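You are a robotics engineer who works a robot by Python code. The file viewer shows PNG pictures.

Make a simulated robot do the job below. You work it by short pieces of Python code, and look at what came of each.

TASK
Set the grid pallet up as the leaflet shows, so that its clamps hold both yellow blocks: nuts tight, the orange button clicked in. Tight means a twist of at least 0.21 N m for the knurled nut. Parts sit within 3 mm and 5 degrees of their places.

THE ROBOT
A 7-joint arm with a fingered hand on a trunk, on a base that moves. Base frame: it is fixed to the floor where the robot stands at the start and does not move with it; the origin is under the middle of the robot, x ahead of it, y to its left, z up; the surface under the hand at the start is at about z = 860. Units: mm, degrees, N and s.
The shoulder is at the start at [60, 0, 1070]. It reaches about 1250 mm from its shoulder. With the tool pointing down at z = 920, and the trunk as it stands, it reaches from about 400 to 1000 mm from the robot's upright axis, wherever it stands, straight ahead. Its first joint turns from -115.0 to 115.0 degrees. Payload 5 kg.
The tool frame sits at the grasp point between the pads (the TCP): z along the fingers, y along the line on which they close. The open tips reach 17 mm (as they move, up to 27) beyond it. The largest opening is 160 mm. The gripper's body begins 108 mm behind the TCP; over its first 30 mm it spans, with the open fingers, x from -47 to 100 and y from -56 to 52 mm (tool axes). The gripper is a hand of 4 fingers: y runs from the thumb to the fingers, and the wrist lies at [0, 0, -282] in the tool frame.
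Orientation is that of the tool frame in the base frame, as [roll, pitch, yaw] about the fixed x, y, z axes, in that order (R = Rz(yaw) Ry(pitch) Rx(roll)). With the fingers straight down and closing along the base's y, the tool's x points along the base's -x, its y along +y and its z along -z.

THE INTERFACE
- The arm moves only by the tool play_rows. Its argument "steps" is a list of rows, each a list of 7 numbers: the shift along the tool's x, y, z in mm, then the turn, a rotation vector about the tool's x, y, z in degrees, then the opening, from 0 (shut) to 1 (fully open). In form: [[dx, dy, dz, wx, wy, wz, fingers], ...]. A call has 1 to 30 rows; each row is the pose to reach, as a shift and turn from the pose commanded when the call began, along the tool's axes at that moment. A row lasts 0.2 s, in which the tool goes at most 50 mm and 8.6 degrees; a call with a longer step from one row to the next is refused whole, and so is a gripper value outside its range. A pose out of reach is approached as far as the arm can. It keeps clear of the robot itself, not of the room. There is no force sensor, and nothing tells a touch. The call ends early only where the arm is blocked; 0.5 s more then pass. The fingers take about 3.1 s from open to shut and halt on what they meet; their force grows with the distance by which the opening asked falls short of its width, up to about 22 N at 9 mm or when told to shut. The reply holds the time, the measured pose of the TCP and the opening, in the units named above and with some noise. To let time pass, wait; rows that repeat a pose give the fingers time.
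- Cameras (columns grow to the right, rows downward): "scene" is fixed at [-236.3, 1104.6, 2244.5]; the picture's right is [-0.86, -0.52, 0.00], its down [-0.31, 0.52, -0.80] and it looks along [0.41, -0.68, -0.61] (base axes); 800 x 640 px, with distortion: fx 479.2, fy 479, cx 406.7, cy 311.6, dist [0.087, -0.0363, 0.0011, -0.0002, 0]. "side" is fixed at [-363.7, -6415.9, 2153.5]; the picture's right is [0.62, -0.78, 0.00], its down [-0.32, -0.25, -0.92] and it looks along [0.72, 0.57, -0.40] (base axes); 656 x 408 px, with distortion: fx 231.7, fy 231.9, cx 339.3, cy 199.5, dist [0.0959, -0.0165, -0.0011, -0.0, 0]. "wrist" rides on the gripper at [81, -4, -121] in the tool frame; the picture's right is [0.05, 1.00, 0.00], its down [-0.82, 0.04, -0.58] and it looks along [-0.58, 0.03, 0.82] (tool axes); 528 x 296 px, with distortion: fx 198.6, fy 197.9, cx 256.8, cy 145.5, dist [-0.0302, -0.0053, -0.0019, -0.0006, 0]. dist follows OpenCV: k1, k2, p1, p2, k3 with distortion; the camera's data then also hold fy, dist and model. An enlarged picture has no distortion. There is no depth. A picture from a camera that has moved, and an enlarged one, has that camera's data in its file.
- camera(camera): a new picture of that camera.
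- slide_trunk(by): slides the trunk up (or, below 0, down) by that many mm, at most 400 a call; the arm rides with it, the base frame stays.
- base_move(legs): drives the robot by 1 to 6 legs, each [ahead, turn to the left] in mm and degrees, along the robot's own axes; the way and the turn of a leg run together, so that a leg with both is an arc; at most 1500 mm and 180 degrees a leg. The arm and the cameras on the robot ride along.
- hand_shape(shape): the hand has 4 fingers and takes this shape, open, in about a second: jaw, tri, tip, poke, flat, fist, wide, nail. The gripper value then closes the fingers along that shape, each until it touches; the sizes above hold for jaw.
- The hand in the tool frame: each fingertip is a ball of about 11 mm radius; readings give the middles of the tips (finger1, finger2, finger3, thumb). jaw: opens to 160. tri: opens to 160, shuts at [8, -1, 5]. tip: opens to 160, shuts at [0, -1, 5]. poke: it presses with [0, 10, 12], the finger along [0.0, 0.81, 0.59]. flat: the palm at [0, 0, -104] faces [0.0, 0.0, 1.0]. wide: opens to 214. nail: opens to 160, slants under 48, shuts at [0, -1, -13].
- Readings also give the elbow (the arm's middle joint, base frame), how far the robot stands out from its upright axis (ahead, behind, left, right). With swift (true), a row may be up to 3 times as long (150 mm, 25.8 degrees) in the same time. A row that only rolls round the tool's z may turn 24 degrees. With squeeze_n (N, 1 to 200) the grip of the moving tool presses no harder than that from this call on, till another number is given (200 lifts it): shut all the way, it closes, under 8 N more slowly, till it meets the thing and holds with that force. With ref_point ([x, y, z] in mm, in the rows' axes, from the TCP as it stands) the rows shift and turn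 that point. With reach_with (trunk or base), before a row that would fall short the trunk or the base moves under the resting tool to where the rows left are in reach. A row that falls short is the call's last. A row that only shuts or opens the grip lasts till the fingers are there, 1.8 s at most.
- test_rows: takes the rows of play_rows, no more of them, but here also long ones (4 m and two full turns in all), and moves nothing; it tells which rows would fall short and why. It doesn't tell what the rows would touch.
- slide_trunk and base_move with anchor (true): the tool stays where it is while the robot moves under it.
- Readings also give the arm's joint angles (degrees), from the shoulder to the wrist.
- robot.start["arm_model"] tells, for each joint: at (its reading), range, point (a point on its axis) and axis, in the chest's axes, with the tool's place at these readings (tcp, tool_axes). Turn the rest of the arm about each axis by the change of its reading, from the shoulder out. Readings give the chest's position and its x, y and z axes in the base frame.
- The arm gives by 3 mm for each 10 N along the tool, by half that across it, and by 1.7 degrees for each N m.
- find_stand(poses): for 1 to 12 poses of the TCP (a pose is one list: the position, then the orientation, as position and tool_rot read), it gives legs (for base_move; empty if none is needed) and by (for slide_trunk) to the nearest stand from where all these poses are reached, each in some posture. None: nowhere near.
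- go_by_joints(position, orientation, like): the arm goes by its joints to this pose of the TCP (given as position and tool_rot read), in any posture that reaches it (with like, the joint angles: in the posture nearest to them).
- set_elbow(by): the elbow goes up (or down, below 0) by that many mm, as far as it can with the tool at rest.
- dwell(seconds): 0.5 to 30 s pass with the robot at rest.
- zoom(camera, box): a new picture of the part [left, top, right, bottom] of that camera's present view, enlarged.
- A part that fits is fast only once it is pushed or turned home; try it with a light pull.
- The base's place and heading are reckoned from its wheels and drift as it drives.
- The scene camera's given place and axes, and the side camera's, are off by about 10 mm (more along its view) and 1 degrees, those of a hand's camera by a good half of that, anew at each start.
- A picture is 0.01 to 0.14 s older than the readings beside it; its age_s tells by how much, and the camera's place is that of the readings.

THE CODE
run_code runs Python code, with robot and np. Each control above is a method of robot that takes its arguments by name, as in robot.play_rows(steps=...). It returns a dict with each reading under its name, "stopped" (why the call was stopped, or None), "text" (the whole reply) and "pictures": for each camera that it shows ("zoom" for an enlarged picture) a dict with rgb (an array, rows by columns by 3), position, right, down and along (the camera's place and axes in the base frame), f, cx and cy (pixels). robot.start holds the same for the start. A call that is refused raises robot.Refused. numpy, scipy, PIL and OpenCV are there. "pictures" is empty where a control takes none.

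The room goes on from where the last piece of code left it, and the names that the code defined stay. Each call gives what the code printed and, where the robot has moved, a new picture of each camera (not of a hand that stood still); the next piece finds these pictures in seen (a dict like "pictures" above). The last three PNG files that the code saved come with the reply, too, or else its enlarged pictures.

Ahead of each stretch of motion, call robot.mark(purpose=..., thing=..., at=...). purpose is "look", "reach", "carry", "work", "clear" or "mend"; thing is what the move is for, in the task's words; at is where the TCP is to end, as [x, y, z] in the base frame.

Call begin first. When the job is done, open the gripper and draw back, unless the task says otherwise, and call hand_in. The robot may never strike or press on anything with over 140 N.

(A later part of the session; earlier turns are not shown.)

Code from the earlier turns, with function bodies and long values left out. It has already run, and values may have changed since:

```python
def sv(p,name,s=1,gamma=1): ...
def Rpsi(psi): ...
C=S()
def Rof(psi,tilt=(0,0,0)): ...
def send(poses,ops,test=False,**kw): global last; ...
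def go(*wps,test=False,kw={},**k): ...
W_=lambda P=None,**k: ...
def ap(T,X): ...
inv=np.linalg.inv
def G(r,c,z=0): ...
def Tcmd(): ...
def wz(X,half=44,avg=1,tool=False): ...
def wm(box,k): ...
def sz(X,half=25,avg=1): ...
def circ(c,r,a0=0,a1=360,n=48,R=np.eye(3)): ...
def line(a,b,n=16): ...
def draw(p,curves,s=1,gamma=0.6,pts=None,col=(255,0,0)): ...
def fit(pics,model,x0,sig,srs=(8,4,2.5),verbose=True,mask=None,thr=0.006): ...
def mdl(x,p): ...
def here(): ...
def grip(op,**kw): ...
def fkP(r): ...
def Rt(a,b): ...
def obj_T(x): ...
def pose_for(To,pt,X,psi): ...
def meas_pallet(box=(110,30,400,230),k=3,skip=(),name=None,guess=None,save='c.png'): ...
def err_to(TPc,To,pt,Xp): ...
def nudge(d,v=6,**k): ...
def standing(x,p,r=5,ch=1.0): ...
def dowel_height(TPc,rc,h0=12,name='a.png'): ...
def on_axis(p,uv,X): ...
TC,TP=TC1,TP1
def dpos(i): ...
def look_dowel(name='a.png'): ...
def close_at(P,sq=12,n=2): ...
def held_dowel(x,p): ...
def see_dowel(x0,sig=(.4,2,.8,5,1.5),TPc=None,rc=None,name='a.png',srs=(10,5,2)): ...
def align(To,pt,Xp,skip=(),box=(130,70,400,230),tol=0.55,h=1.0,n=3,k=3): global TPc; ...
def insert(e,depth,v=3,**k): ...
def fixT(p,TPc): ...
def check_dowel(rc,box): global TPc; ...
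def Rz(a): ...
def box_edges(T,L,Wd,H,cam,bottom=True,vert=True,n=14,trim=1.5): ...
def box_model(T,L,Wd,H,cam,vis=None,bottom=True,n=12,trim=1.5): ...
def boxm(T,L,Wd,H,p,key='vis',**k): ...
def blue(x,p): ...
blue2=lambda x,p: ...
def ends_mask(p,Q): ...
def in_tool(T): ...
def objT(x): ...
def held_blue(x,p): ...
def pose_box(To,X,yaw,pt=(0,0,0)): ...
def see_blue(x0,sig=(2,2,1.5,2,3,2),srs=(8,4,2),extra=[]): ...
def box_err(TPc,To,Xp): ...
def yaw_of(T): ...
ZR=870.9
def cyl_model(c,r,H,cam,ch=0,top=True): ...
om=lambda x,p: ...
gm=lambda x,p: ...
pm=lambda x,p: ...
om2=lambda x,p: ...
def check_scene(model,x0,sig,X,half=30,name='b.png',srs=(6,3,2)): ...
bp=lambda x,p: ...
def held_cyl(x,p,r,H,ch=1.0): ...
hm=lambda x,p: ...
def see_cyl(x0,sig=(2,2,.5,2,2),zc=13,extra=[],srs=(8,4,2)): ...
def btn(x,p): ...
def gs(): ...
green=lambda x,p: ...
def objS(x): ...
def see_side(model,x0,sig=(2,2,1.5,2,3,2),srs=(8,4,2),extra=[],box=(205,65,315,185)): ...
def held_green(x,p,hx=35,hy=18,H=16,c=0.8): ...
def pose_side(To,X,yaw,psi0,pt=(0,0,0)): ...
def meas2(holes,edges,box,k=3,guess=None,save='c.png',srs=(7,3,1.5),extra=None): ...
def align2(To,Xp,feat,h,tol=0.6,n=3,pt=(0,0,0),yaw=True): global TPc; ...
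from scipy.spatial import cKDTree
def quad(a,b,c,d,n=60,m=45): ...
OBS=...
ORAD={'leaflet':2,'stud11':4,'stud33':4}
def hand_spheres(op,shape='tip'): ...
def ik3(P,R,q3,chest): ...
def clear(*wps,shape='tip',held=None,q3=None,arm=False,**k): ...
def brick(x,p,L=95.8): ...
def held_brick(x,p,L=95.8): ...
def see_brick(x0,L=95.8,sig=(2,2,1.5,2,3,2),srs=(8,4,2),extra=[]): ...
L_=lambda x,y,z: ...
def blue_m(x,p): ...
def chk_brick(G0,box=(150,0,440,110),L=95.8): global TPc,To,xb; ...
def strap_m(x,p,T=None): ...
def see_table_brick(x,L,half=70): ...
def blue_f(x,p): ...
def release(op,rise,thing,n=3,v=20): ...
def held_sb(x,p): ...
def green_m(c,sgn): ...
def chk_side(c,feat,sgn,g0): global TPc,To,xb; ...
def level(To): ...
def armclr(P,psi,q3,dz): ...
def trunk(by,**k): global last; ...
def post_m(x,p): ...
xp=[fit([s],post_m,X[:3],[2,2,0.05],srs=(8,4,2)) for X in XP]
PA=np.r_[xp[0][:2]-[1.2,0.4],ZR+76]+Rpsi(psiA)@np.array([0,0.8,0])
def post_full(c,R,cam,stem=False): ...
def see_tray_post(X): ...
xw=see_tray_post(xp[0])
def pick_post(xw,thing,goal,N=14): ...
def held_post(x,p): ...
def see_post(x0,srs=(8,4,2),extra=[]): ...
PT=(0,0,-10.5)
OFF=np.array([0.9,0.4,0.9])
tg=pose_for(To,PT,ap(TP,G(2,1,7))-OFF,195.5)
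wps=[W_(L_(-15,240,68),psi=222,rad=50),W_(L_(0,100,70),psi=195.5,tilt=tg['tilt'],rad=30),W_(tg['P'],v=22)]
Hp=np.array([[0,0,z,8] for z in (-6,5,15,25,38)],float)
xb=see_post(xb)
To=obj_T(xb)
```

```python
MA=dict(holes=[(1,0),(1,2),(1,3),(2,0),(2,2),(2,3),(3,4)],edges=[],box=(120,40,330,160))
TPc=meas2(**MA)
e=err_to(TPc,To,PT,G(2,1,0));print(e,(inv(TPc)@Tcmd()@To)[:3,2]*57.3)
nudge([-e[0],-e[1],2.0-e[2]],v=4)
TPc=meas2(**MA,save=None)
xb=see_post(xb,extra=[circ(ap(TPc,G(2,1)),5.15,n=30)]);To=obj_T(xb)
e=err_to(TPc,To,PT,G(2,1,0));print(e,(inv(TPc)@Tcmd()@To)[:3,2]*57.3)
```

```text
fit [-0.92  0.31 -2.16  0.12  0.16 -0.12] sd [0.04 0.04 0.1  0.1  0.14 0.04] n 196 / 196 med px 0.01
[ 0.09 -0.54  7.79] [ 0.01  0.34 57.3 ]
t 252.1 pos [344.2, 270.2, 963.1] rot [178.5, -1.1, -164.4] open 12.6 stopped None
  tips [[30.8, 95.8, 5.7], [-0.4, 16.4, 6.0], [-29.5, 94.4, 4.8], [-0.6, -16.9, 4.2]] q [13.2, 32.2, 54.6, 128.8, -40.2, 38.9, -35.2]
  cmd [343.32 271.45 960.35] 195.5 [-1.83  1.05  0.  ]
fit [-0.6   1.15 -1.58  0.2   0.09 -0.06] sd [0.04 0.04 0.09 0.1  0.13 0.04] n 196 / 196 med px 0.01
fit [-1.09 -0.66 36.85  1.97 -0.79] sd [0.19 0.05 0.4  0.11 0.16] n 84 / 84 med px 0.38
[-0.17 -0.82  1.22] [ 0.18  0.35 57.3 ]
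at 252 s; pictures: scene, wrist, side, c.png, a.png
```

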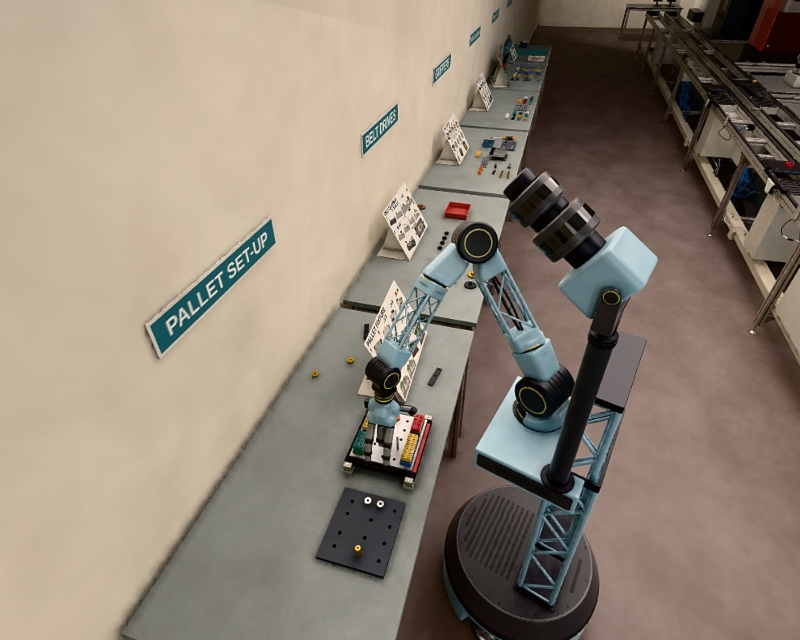

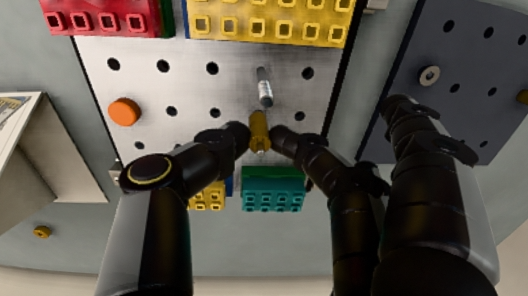

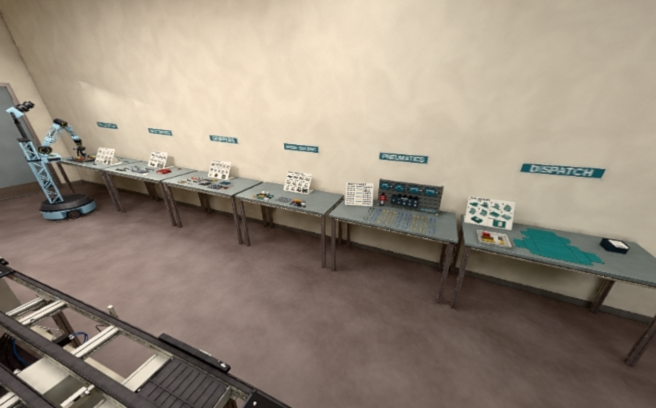

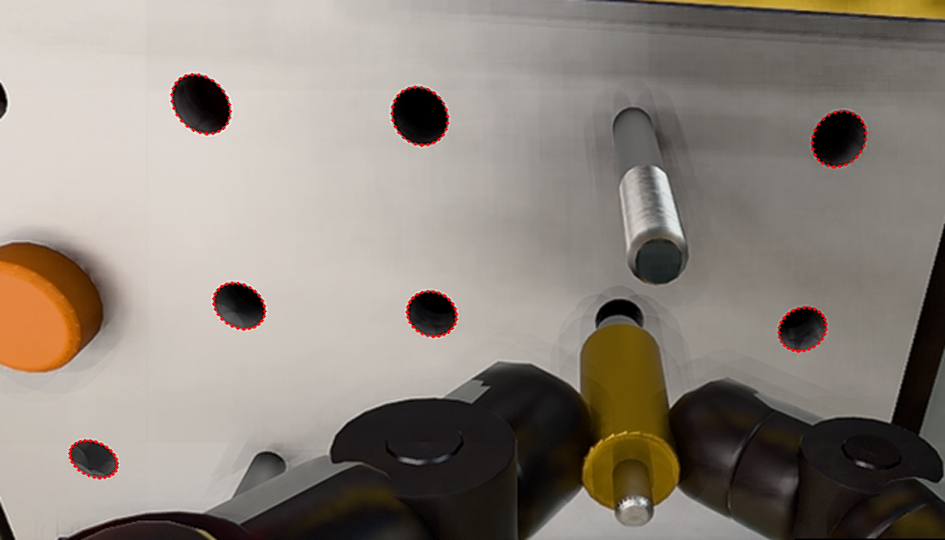

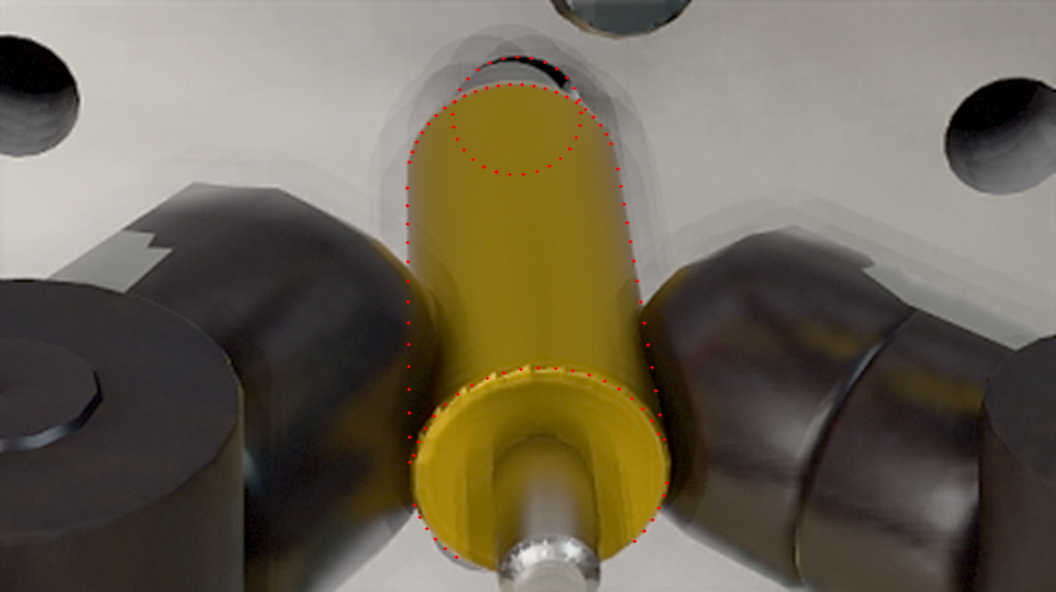

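```python
def post_in(Xp,M,tol=0.5):
    global TPc,xb,To
    for i in range(3):
        e=err_to(TPc,To,PT,Xp);print('err',e)
        if np.hypot(e[0],e[1])<tol: break
        nudge([-e[0],-e[1],min(0,1.5-e[2])],v=4)
        TPc=meas2(**M,save=None)
    else:
        e=err_to(TPc,To,PT,Xp);print('err',e)
        if np.hypot(e[0],e[1])>0.75: return e
    insert(e*[0.6,0.6,1],11.0)
    TPc=meas2(**M,save=None)
    xb=see_post(xb,extra=[circ(ap(TPc,Xp),8,n=30)]);To=obj_T(xb)
    e=err_to(TPc,To,(0,0,0),Xp);print('shoulder',e,(inv(TPc)@Tcmd()@To)[:3,2]*57.3);return e
e=post_in(G(2,1,0),MA)
```

```text
err [-0.17 -0.82  1.22]
t 252.6 pos [344.7, 272.0, 961.6] rot [178.4, -1.0, -164.3] open 12.6 stopped None
  tips [[30.8, 95.8, 5.7], [-0.4, 16.4, 6.0], [-29.5, 94.4, 4.8], [-0.6, -16.9, 4.2]] q [13.0, 32.3, 54.5, 128.6, -40.3, 38.9, -35.1]
  cmd [343.26 272.29 960.35] 195.5 [-1.83  1.05  0.  ]
fit [-0.87  0.72 -1.26  0.2   0.15 -0.09] sd [0.04 0.04 0.09 0.1  0.13 0.04] n 196 / 196 med px 0.01
err [0.25 0.43 0.9 ]
t 253.9 pos [345.7, 272.6, 949.5] rot [178.4, -1.0, -164.3] open 12.6 stopped None
  tips [[30.8, 95.8, 5.7], [-0.4, 16.4, 6.0], [-29.5, 94.4, 4.8], [-0.6, -16.9, 4.2]] q [11.7, 33.1, 52.9, 128.9, -41.7, 37.7, -33.9]
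  cmd [343.19 272.   948.45] 195.5 [-1.83  1.05  0.  ]
fit [-1.16  0.58 -1.72  0.21  0.15 -0.06] sd [0.04 0.04 0.08 0.09 0.12 0.04] n 196 / 196 med px 0.02
fit [-1.56 -0.77 37.19  2.41 -1.31] sd [0.18 0.06 0.37 0.11 0.16] n 84 / 84 med px 0.5
shoulder [ 0.93  0.22 -0.4 ] [-0.41  0.79 57.29]
at 254 s; pictures: scene, wrist, side, a.png
```

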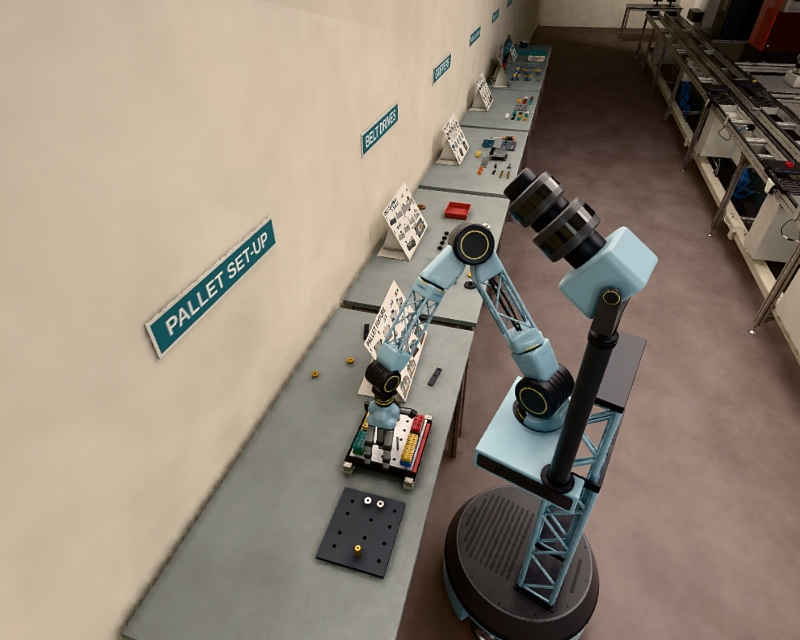

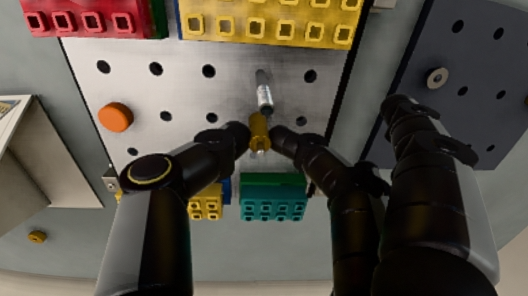

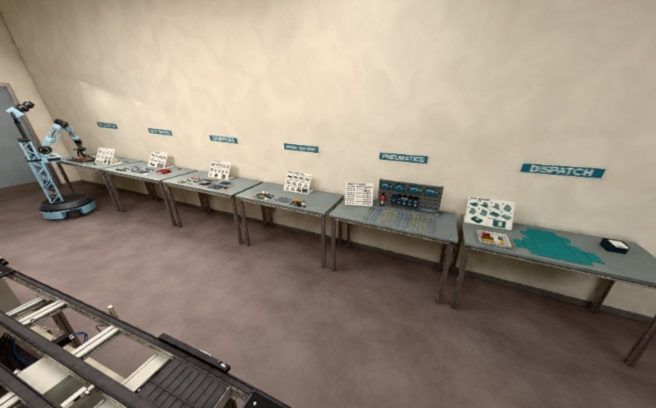

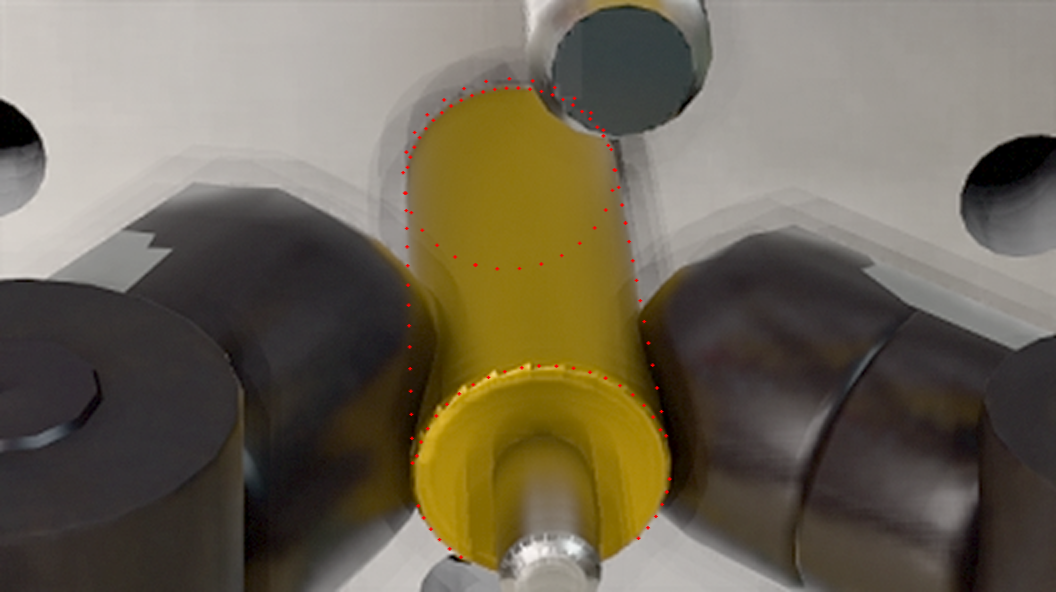

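```python
nudge([-0.3,0,-1.3],v=2)
release(0.19,42,'first brass post')
psiB=110
PB=np.r_[xp[1][:2]-[0.9,0.4],ZR+76]+Rpsi(psiB)@np.array([0,0.8,0])
robot.mark(purpose='reach',thing='second brass post',at=PB.tolist())
wps=[W_(L_(0,130,82),psi=180,tilt=[0,0,0],rad=50),W_(PB+[0,0,24],psi=psiB+5,rad=20),W_(PB,psi=psiB,v=24)]
clear(*wps,w=8.4)
go(*wps,w=8.4)
xw=see_tray_post(xp[1])
s=sz(ap(TP,G(2,1,20)),22,2);sv(s,'b.png',1.3,0.8)
```

```text
t 254.4 pos [344.0, 272.0, 949.1] rot [178.4, -1.0, -164.3] open 12.6 stopped None
  tips [[30.8, 95.8, 5.7], [-0.4, 16.4, 6.0], [-29.5, 94.4, 4.8], [-0.6, -16.9, 4.2]] q [11.6, 33.2, 52.7, 129.0, -41.9, 37.5, -33.8]
  cmd [342.9  271.92 947.15] 195.5 [-1.83  1.05  0.  ]
t 257.1 pos [345.4, 272.9, 991.1] rot [178.4, -0.9, -164.3] open 30.2 stopped None
  tips [[30.4, 121.2, -12.4], [0.1, 24.0, 6.4], [-30.0, 123.4, -14.4], [0.2, -27.5, 3.4]] q [16.7, 30.2, 59.1, 127.9, -37.1, 42.0, -37.5]
  cmd [342.9  271.92 989.15] 195.5 [-1.83  1.05  0.  ]
14 rows {'leaflet': (186, 0, [0.0, -57.0, -57.0]), 'stud11': (19, 1, [0.0, -28.0, 4.0]), 'stud33': (47, 0, [0.0, -41.0, -29.0]), 'wall': (365, 9)} fingers at end 30
t 260.4 pos [231.4, 588.2, 946.1] rot [179.9, 0.3, 109.9] open 30.2 stopped None
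  tips [[30.4, 121.2, -12.4], [0.1, 24.0, 6.4], [-30.0, 123.4, -14.4], [0.2, -27.5, 3.4]] q [-41.4, 38.9, 29.6, 104.2, -26.7, 44.2, 65.4]
  cmd [230.35 588.01 946.9 ] 110.0 [0. 0. 0.]
fit [229.88 587.34 868.74] sd [0.08 0.16 0.39] n 84 / 84 med px 0.25
in tool [-0.47 -0.67 78.16]
at 260 s; pictures: scene, wrist, side, a.png, b.png
```

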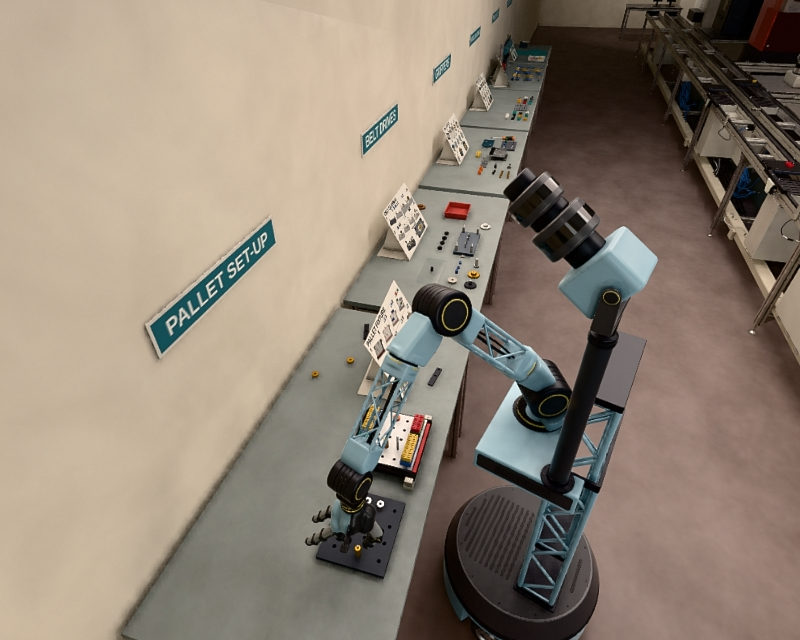

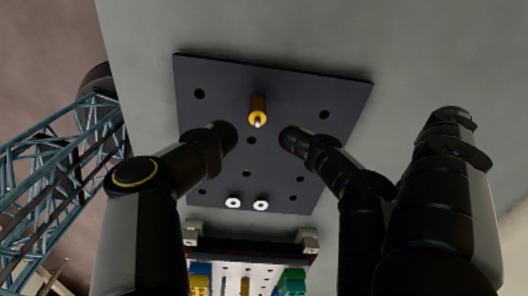

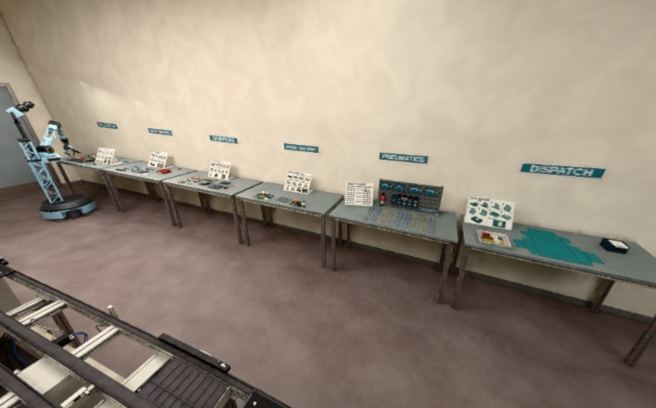

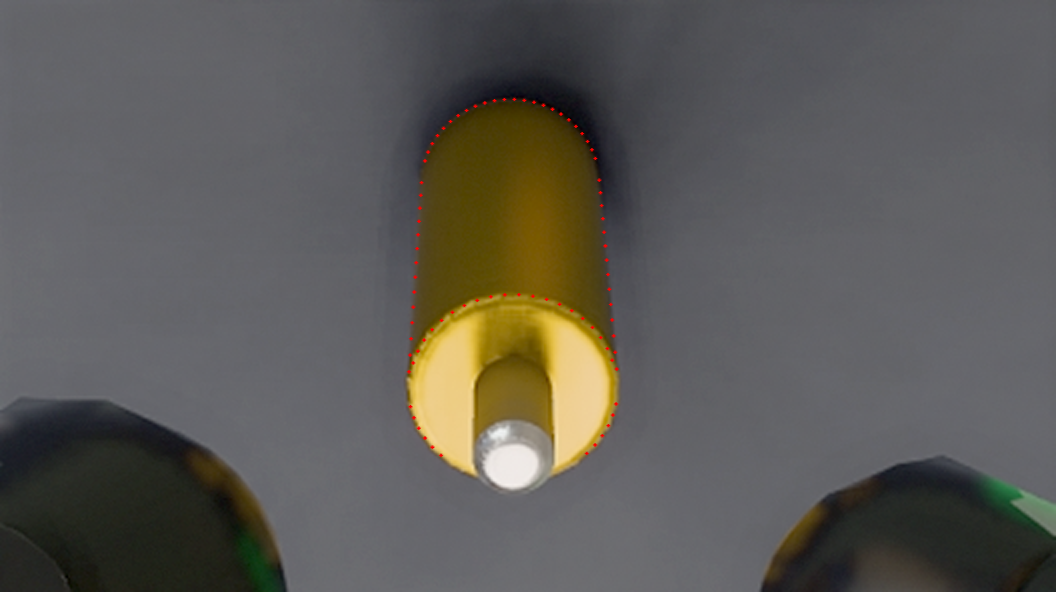

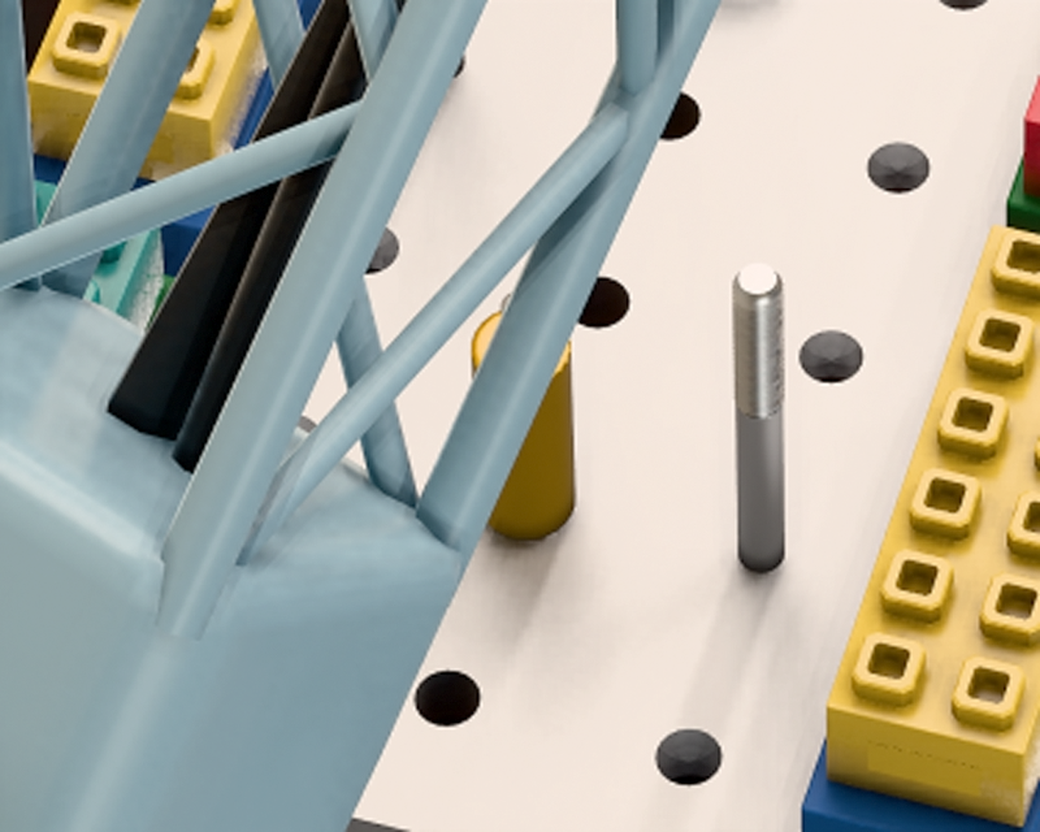

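```python
pick_post(xw,'second brass post',ap(TP,G(2,3,36)),N=7)
xb=see_post([0,-1,36,0,0],srs=(14,7,3,2))
To=obj_T(xb)
tg=pose_for(To,PT,ap(TP,G(2,3,7))-OFF,15.5);print(tg)
OBS['postA']=cKDTree(ap(TP,line(G(2,1,0),G(2,1,44),23))) if 'cKDTree' in globals() else type(OBS['leaflet'])(ap(TP,line(G(2,1,0),G(2,1,44),23)));ORAD['postA']=8
wps=[W_(L_(-15,290,112),psi=85,rad=60),W_(L_(0,60,122),psi=32,tilt=tg['tilt'],rad=50),W_(L_(0,-40,116),psi=15.5,rad=22),W_(tg['P'],v=24)]
clear(*wps,held=(13,Hp),w=8.4,arm=True)
```

```text
t 261.5 pos [232.5, 586.6, 907.2] rot [179.9, 0.3, 109.9] open 30.2 stopped None
  tips [[30.4, 121.2, -12.4], [0.1, 24.0, 6.4], [-30.0, 123.4, -14.4], [0.2, -27.5, 3.4]] q [-43.0, 42.0, 27.4, 104.5, -28.5, 40.6, 66.6]
  cmd [230.62 588.22 906.1 ] 110.0 [0. 0. 0.]
t 263.4 pos [232.3, 586.6, 907.0] rot [179.9, 0.3, 110.0] open 14.0 stopped None
  tips [[30.5, 109.0, -2.5], [-0.3, 17.3, 5.8], [-30.1, 105.3, -1.1], [-0.4, -18.2, 4.1]] q [-43.0, 42.0, 27.4, 104.6, -28.5, 40.6, 66.6]
  cmd [230.62 588.22 906.1 ] 110.0 [0. 0. 0.]
t 264.7 pos [232.4, 588.1, 937.0] rot [179.8, 0.2, 110.0] open 14.0 stopped None
  tips [[30.6, 103.2, 1.9], [-0.3, 17.3, 5.8], [-29.2, 95.2, 3.9], [-0.4, -18.2, 4.1]] q [-42.1, 39.5, 28.6, 104.3, -26.8, 43.1, 65.3]
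  cmd [230.62 588.22 936.1 ] 110.0 [0. 0. 0.]
fit [-0.61 -0.6  36.24  2.04  0.35] sd [0.21 0.05 0.46 0.12 0.17] n 84 / 84 med px 0.54
{'P': array([365.45, 195.31, 966.05]), 'psi': 15.5, 'tilt': array([-2.04, -0.35,  0.  ])}
17 rows {'leaflet': (40, 16, [30.0, 125.0, -15.0]), 'stud11': (30, 11, [0.0, 0.0, 38.0]), 'stud33': (27, 16, [0.0, -20.0, 4.0]), 'postA': (23, 11, [0.0, 0.0, 38.0]), 'wall': (360, 4), 'arm': (202, 16, [-0.0, 21.0, 29.0, 131.0, -23.0, 33.0, 121.0])} fingers at end 0
at 265 s; pictures: scene, wrist, side, a.png
```

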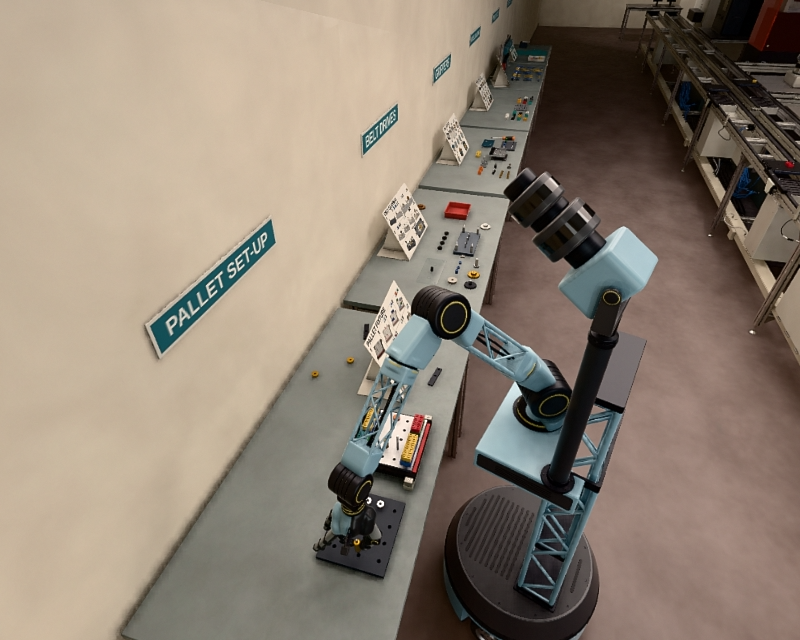

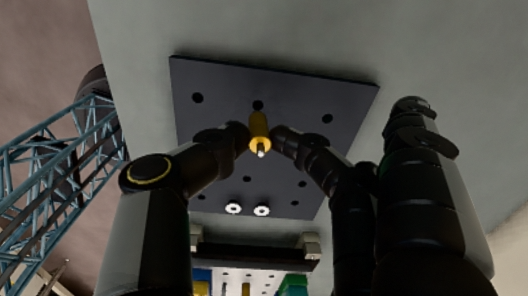

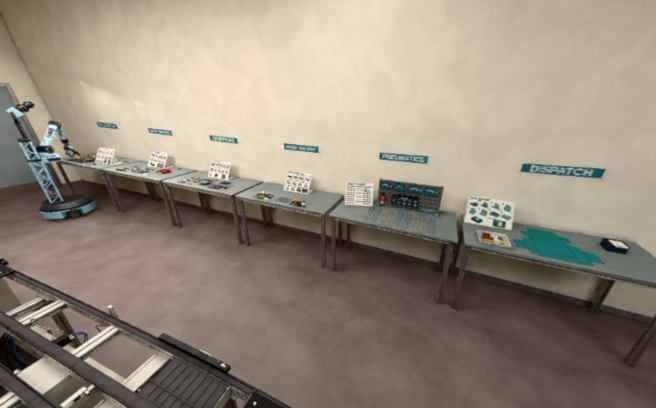

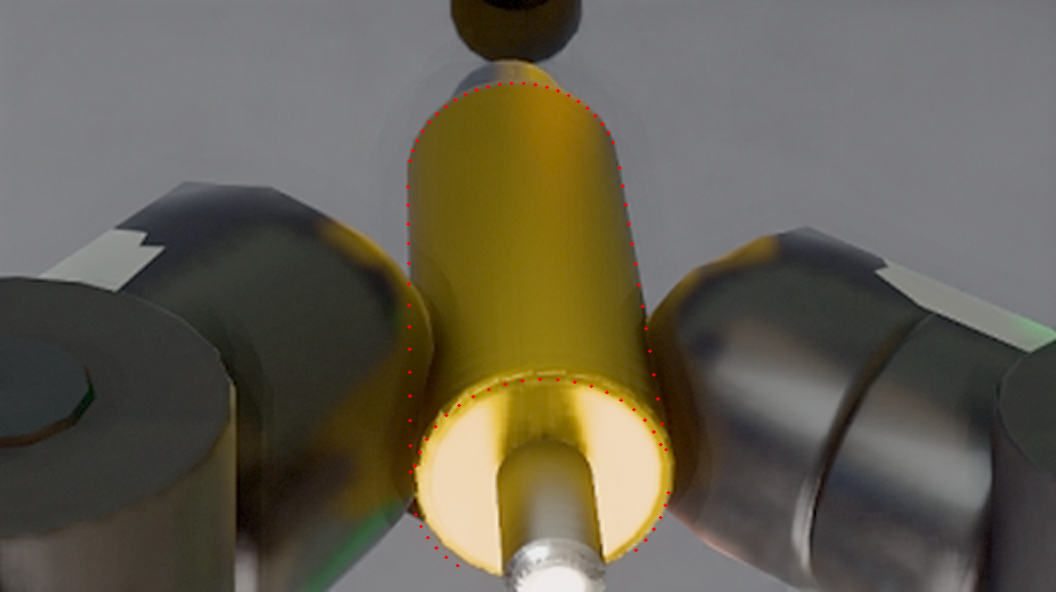

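```python
xb=np.array([-0.7,-0.55,36.3,2.3,-0.4]);To=obj_T(xb)
tg=pose_for(To,PT,ap(TP,G(2,3,6))-OFF,15.5)
wps=[W_(L_(-15,290,112),psi=85,rad=60),W_(L_(0,60,122),psi=32,tilt=tg['tilt'],rad=50),W_(L_(0,-40,116),psi=15.5,rad=22),W_(tg['P'],v=24)]
go(*wps,w=8.4,kw=dict(squeeze_n=12))
MB=dict(holes=[(3,4),(3,2),(3,1),(2,2),(1,0)],edges=[],box=(120,40,330,160))
TPc=meas2(**MB)
xb=see_post(xb,extra=[circ(ap(TPc,G(2,3)),5.15,n=30)]);To=obj_T(xb)
e=err_to(TPc,To,PT,G(2,3,0));print(e,(inv(TPc)@Tcmd()@To)[:3,2]*57.3)
```

```text
t 268.6 pos [366.8, 197.1, 965.8] rot [177.6, -0.3, 15.9] open 12.6 stopped None
  tips [[29.6, 107.7, -0.4], [0.5, 16.2, 5.7], [-29.2, 95.2, 3.9], [0.5, -16.5, 3.5]] q [-20.1, 19.3, 6.4, 131.2, -8.9, 30.2, 108.2]
  cmd [365.02 195.42 965.11] 15.5 [-2.3  0.4  0. ]
fit [-1.49  0.44 -0.73 -0.04 -0.2  -0.23] sd [0.05 0.05 0.13 0.13 0.15 0.04] n 140 / 140 med px 0.02
fit [-0.83 -0.66 36.85  3.17 -0.07] sd [0.2  0.06 0.43 0.11 0.16] n 84 / 84 med px 0.52
[ 0.64 -0.34  5.25] [-0.13 -0.91 57.29]
at 269 s; pictures: scene, wrist, side, c.png, a.png
```

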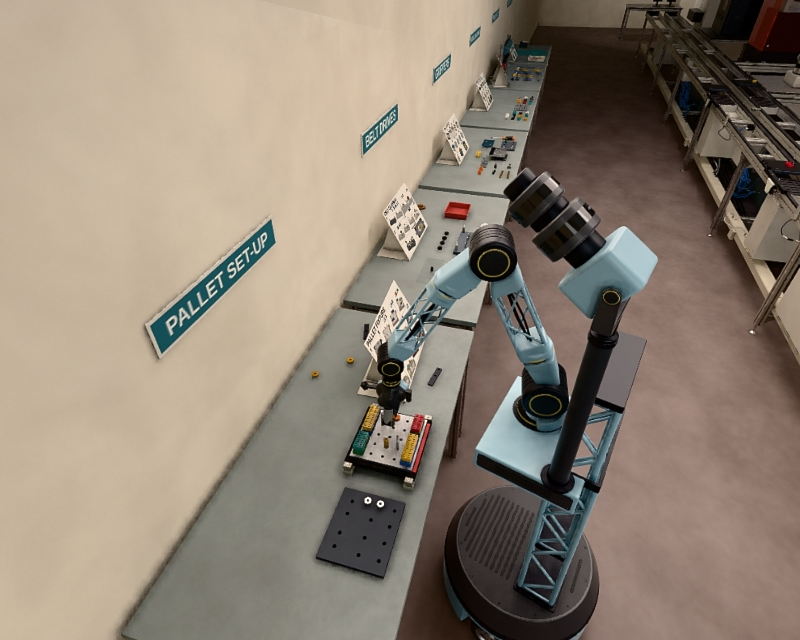

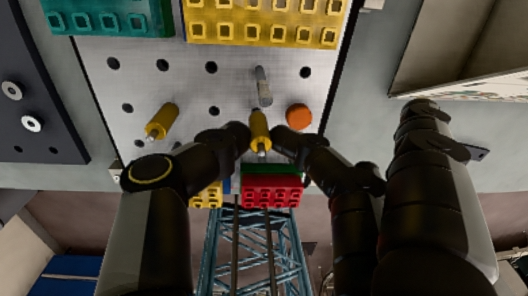

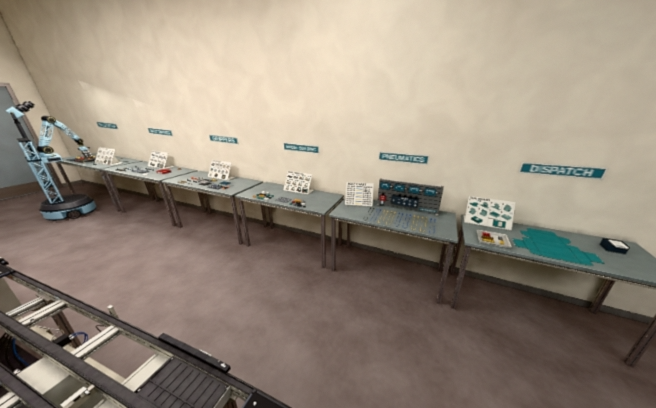

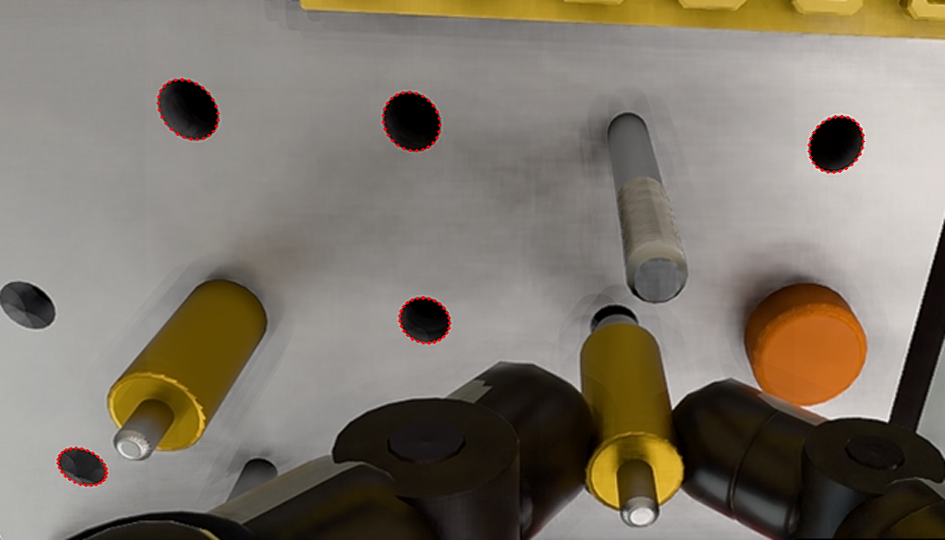

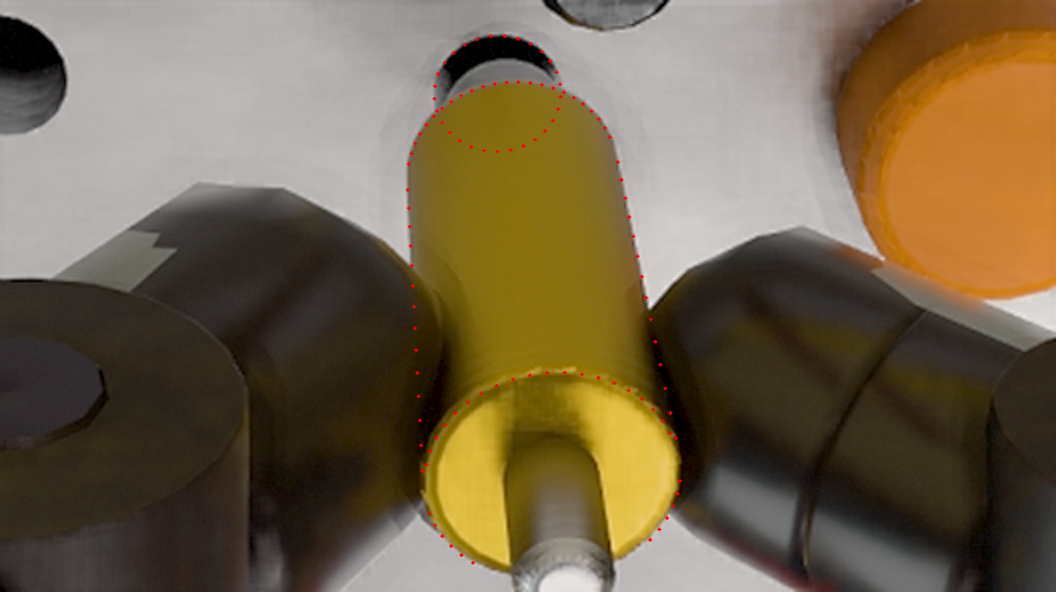

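```python
tg=pose_for(To,PT,ap(TPc,G(2,3,1.8)),15.5);tg['tilt'][1]=0.3
go(W_(tg['P'],tilt=tg['tilt'],v=4))
TPc=meas2(**MB,save=None)
e=post_in(G(2,3,0),MB)
```

```text
t 269.3 pos [366.5, 197.5, 963.6] rot [176.8, -0.4, 15.4] open 12.6 stopped None
  tips [[29.6, 107.7, -0.4], [0.5, 16.2, 5.7], [-29.2, 95.2, 3.9], [0.5, -16.5, 3.5]] q [-21.4, 19.6, 5.6, 131.2, -10.0, 29.9, 110.1]
  cmd [364.4  196.35 961.64] 15.5 [-3.17  0.3   0.  ]
fit [-2.46 -0.04 -1.76 -0.09 -0.08  0.17] sd [0.05 0.05 0.12 0.13 0.15 0.04] n 140 / 140 med px 0.01
err [0.88 0.48 2.79]
t 269.8 pos [363.6, 196.3, 962.2] rot [176.9, -0.3, 15.5] open 12.6 stopped None
  tips [[29.6, 107.7, -0.4], [0.5, 16.2, 5.7], [-29.2, 95.2, 3.9], [0.5, -16.5, 3.5]] q [-21.5, 19.6, 5.5, 131.5, -10.1, 29.5, 110.2]
  cmd [363.68 195.66 960.35] 15.5 [-3.17  0.3   0.  ]
fit [-1.76 -0.13 -1.88 -0.02 -0.03  0.05] sd [0.05 0.04 0.12 0.13 0.15 0.04] n 140 / 140 med px 0.01
err [-0.62  0.09  1.67]
t 270.1 pos [363.6, 196.3, 962.2] rot [176.9, -0.3, 15.5] open 12.6 stopped None
  tips [[29.6, 107.7, -0.4], [0.5, 16.2, 5.7], [-29.2, 95.2, 3.9], [0.5, -16.5, 3.5]] q [-21.5, 19.6, 5.5, 131.5, -10.1, 29.5, 110.2]
  cmd [364.3  195.73 960.18] 15.5 [-3.17  0.3   0.  ]
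fit [-0.78 -0.15 -1.68 -0.   -0.02  0.05] sd [0.05 0.04 0.12 0.13 0.15 0.04] n 140 / 140 med px 0.01
err [-0.98  0.03  1.32]
t 270.7 pos [366.8, 196.7, 963.3] rot [176.9, -0.3, 15.5] open 12.6 stopped None
  tips [[29.6, 107.7, -0.4], [0.5, 16.2, 5.7], [-29.2, 95.2, 3.9], [0.5, -16.5, 3.5]] q [-21.4, 19.7, 5.5, 131.3, -10.1, 29.7, 110.0]
  cmd [365.25 195.97 960.18] 15.5 [-3.17  0.3   0.  ]
fit [-1.4  -0.19 -1.63 -0.01 -0.05  0.05] sd [0.05 0.04 0.12 0.13 0.15 0.04] n 140 / 140 med px 0.01
err [0.63 0.04 1.26]
t 272.2 pos [365.9, 197.5, 950.7] rot [176.8, -0.5, 15.6] open 13.2 stopped None
  tips [[29.6, 107.7, -0.4], [0.3, 15.2, 4.4], [-29.2, 95.2, 3.9], [-0.6, -15.9, 2.5]] q [-22.0, 20.8, 5.1, 131.6, -10.6, 28.2, 110.7]
  cmd [364.9  195.85 947.93] 15.5 [-3.17  0.3   0.  ]
fit [-0.78 -0.94 -3.94  0.03  0.07 -0.07] sd [0.05 0.04 0.11 0.12 0.14 0.04] n 140 / 140 med px 0.02
fit [-1.13  0.05 36.43  2.55 -0.81] sd [0.22 0.07 0.43 0.13 0.2 ] n 77 / 84 med px 0.47
shoulder [-0.64  0.09  2.3 ] [ 0.44  0.66 57.29]
at 272 s; pictures: scene, wrist, side, a.png
```

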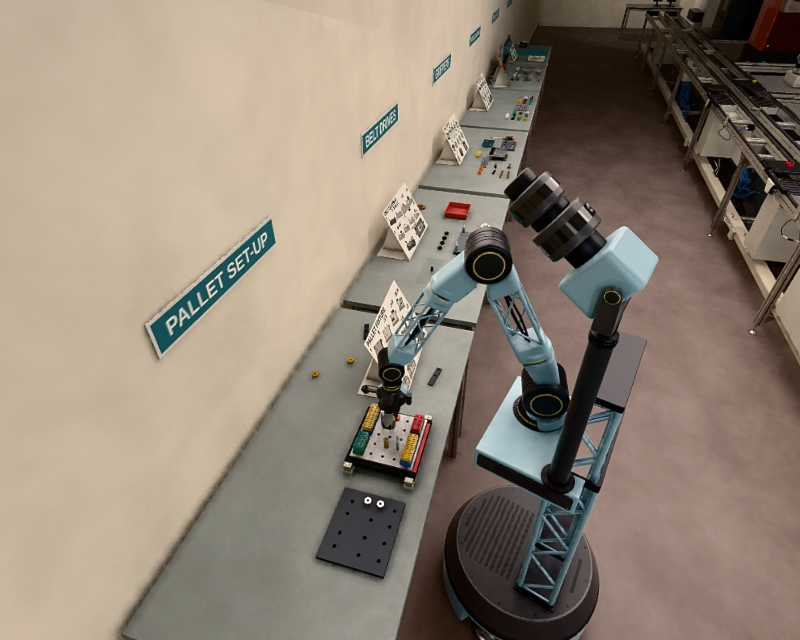

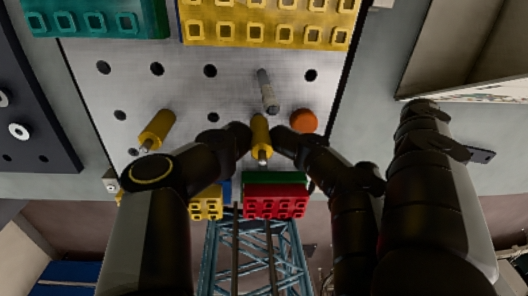

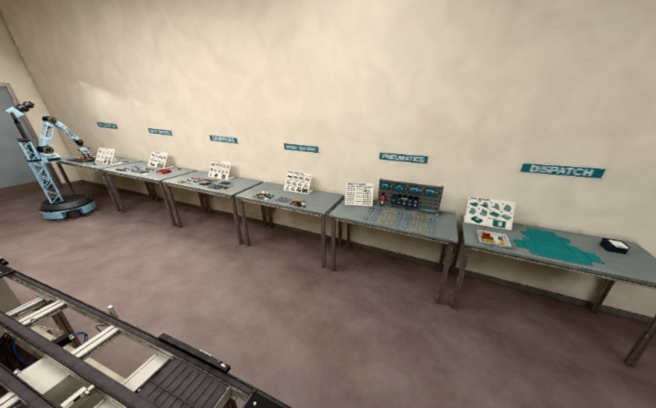

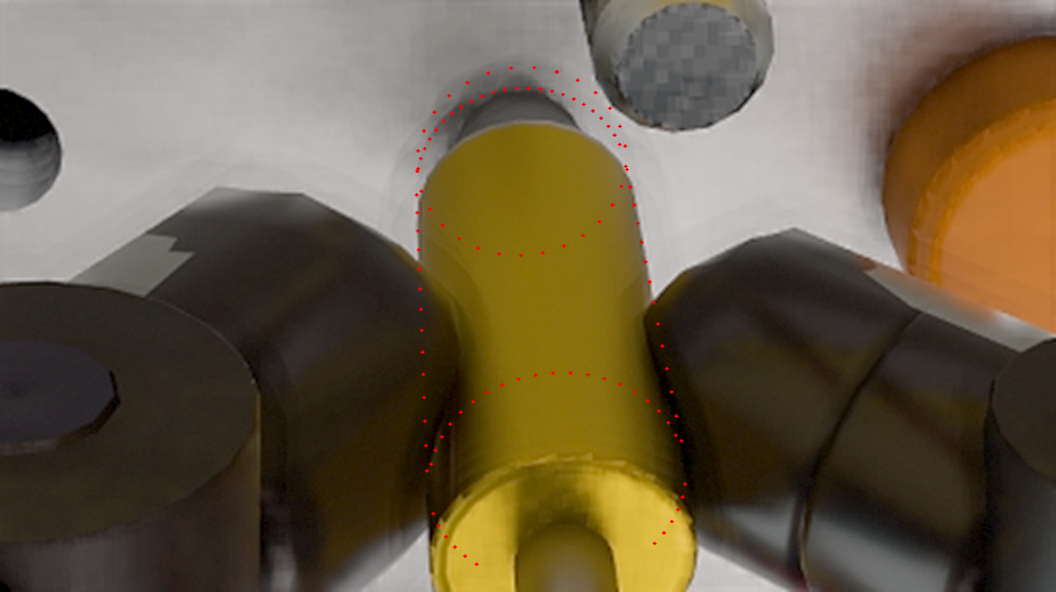

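```python
wa=wz([0,0,12],50,3,tool=True);wt=dict(wa,T=TC)
x1=fit([wt],held_post,[-1,0,28,3,0],(2,2,3,3,3),srs=(20,12,6,3,2))
T1=obj_T(x1)
sv(draw(wa,[ap(Tcmd(),c) for c in held_post(x1,wt)]+[circ(ap(TPc,G(2,3)),5.15,n=30)],2),'a.png')
print(err_to(TPc,T1,(0,0,0),G(2,3,0)),(inv(TPc)@Tcmd()@T1)[:3,2]*57.3)
wb=wz(ap(TPc,G(2,3,2)),22,3);sv(wb,'b.png',2,0.7)
sv(sz(ap(TP,G(2,3,15)),16,3),'c.png',1.2,0.8)
```

```text
fit [-0.8   0.42 30.41  2.48  2.49] sd [0.24 0.07 0.49 0.12 0.2 ] n 83 / 84 med px 0.49
[-0.35  0.05  8.33] [-2.86  0.72 57.22]
at 272 s; pictures: a.png, b.png, c.png
```

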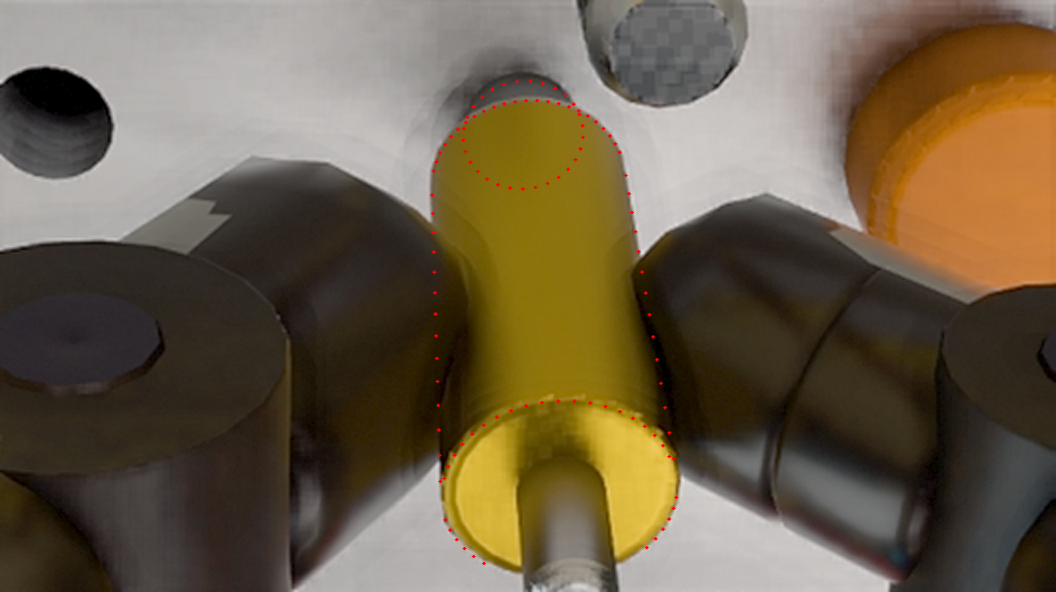

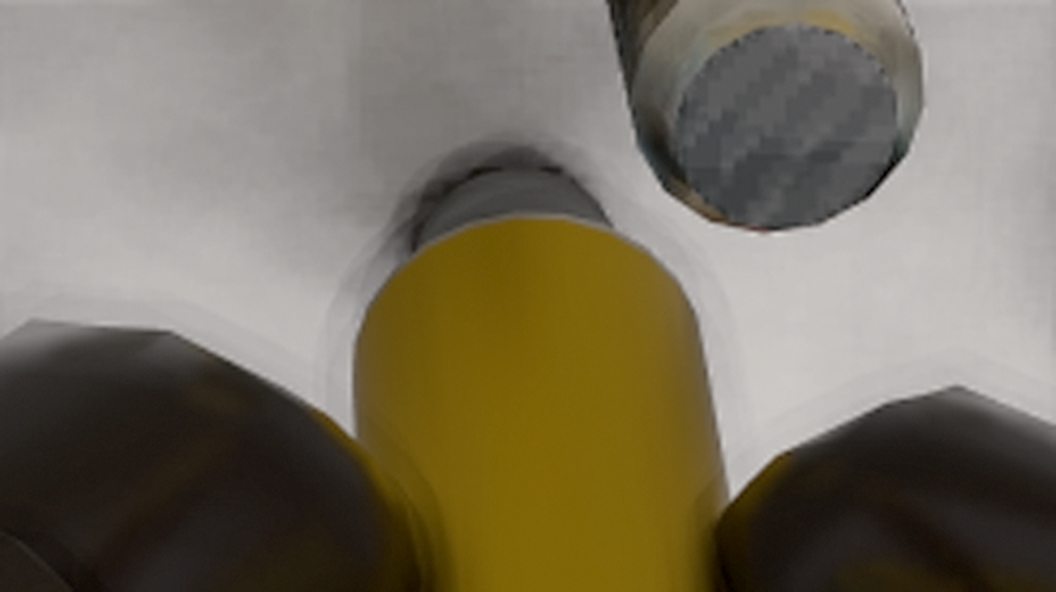

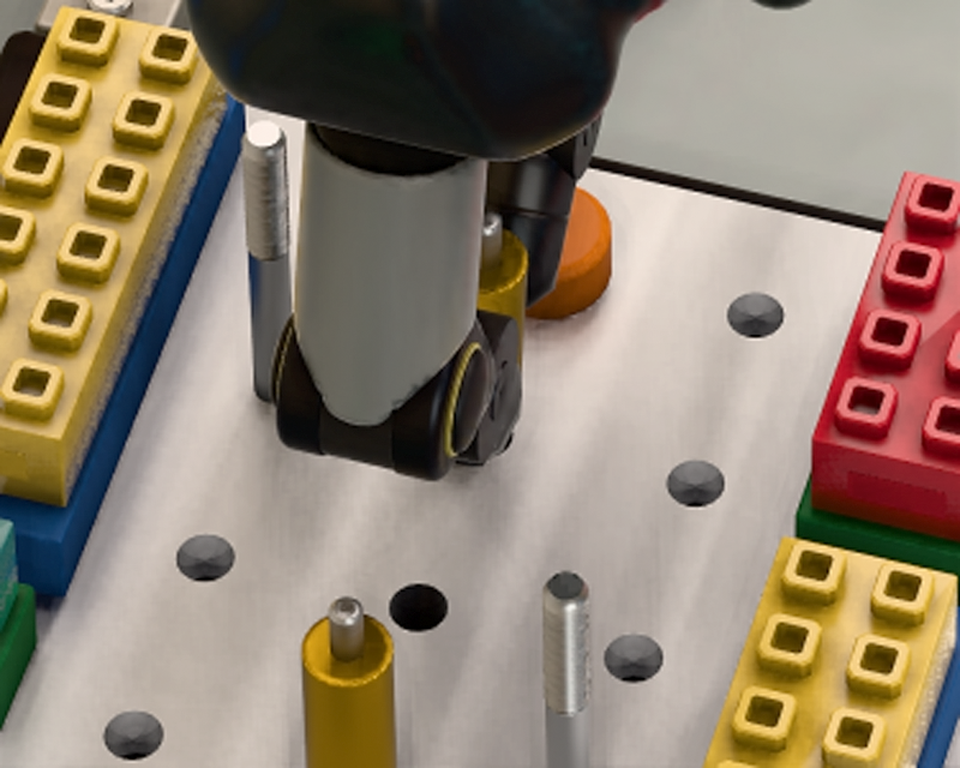

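```python
robot.mark(purpose='mend',thing='second brass post',at=(C.P+[0,0,5]).tolist())
Xs=ap(Tcmd()@T1,PT)
tilt=C.tilt+[0.4,-2.2,0]
P=Xs+[0,0,5.0]+TP[:3,:3]@[-0.3,0,0]-Rof(15.5,tilt)@ap(T1,PT)
go(W_(C.P+[0,0,3.5],v=3,rad=1),W_(P,tilt=tilt,v=4))
TPc=meas2(**MB,save=None)
def see_post(x0,srs=(12,6,3,2),extra=[]):
    wa=wz([0,0,12],50,3,tool=True);wt=dict(wa,T=TC)
    x=fit([wt],held_post,x0,(2,2,1.5,2,2),srs=srs);sv(draw(wa,[ap(Tcmd(),c) for c in held_post(x,wt)]+extra,2),'a.png');return x
xb=see_post(x1,extra=[circ(ap(TPc,G(2,3)),5.15,n=30)]);To=obj_T(xb)
e=err_to(TPc,To,PT,G(2,3,0));print(e,(inv(TPc)@Tcmd()@To)[:3,2]*57.3)
wb=wz(ap(TPc,G(2,3,2)),22,3);sv(draw(wb,[circ(ap(TPc,G(2,3)),5.15,n=30)],2,0.7),'b.png')
```

```text
t 273.6 pos [366.9, 196.6, 954.0] rot [177.1, 1.8, 15.6] open 12.9 stopped None
  tips [[29.6, 107.7, -0.4], [0.3, 15.2, 4.4], [-29.2, 95.2, 3.9], [-0.6, -15.9, 2.5]] q [-20.7, 21.5, 6.0, 129.9, -9.0, 31.4, 108.6]
  cmd [366.2  195.91 952.91] 15.5 [-2.77 -1.9   0.  ]
fit [-0.86 -0.34 -0.88  0.09 -0.01 -0.06] sd [0.05 0.04 0.11 0.12 0.14 0.04] n 140 / 140 med px 0.01
fit [-1.33  0.03 31.28  2.6   1.12] sd [0.23 0.07 0.47 0.13 0.18] n 84 / 84 med px 0.53
[-0.86 -0.31 -1.05] [ 0.78  0.26 57.29]
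at 274 s; pictures: scene, wrist, side, a.png, b.png
```

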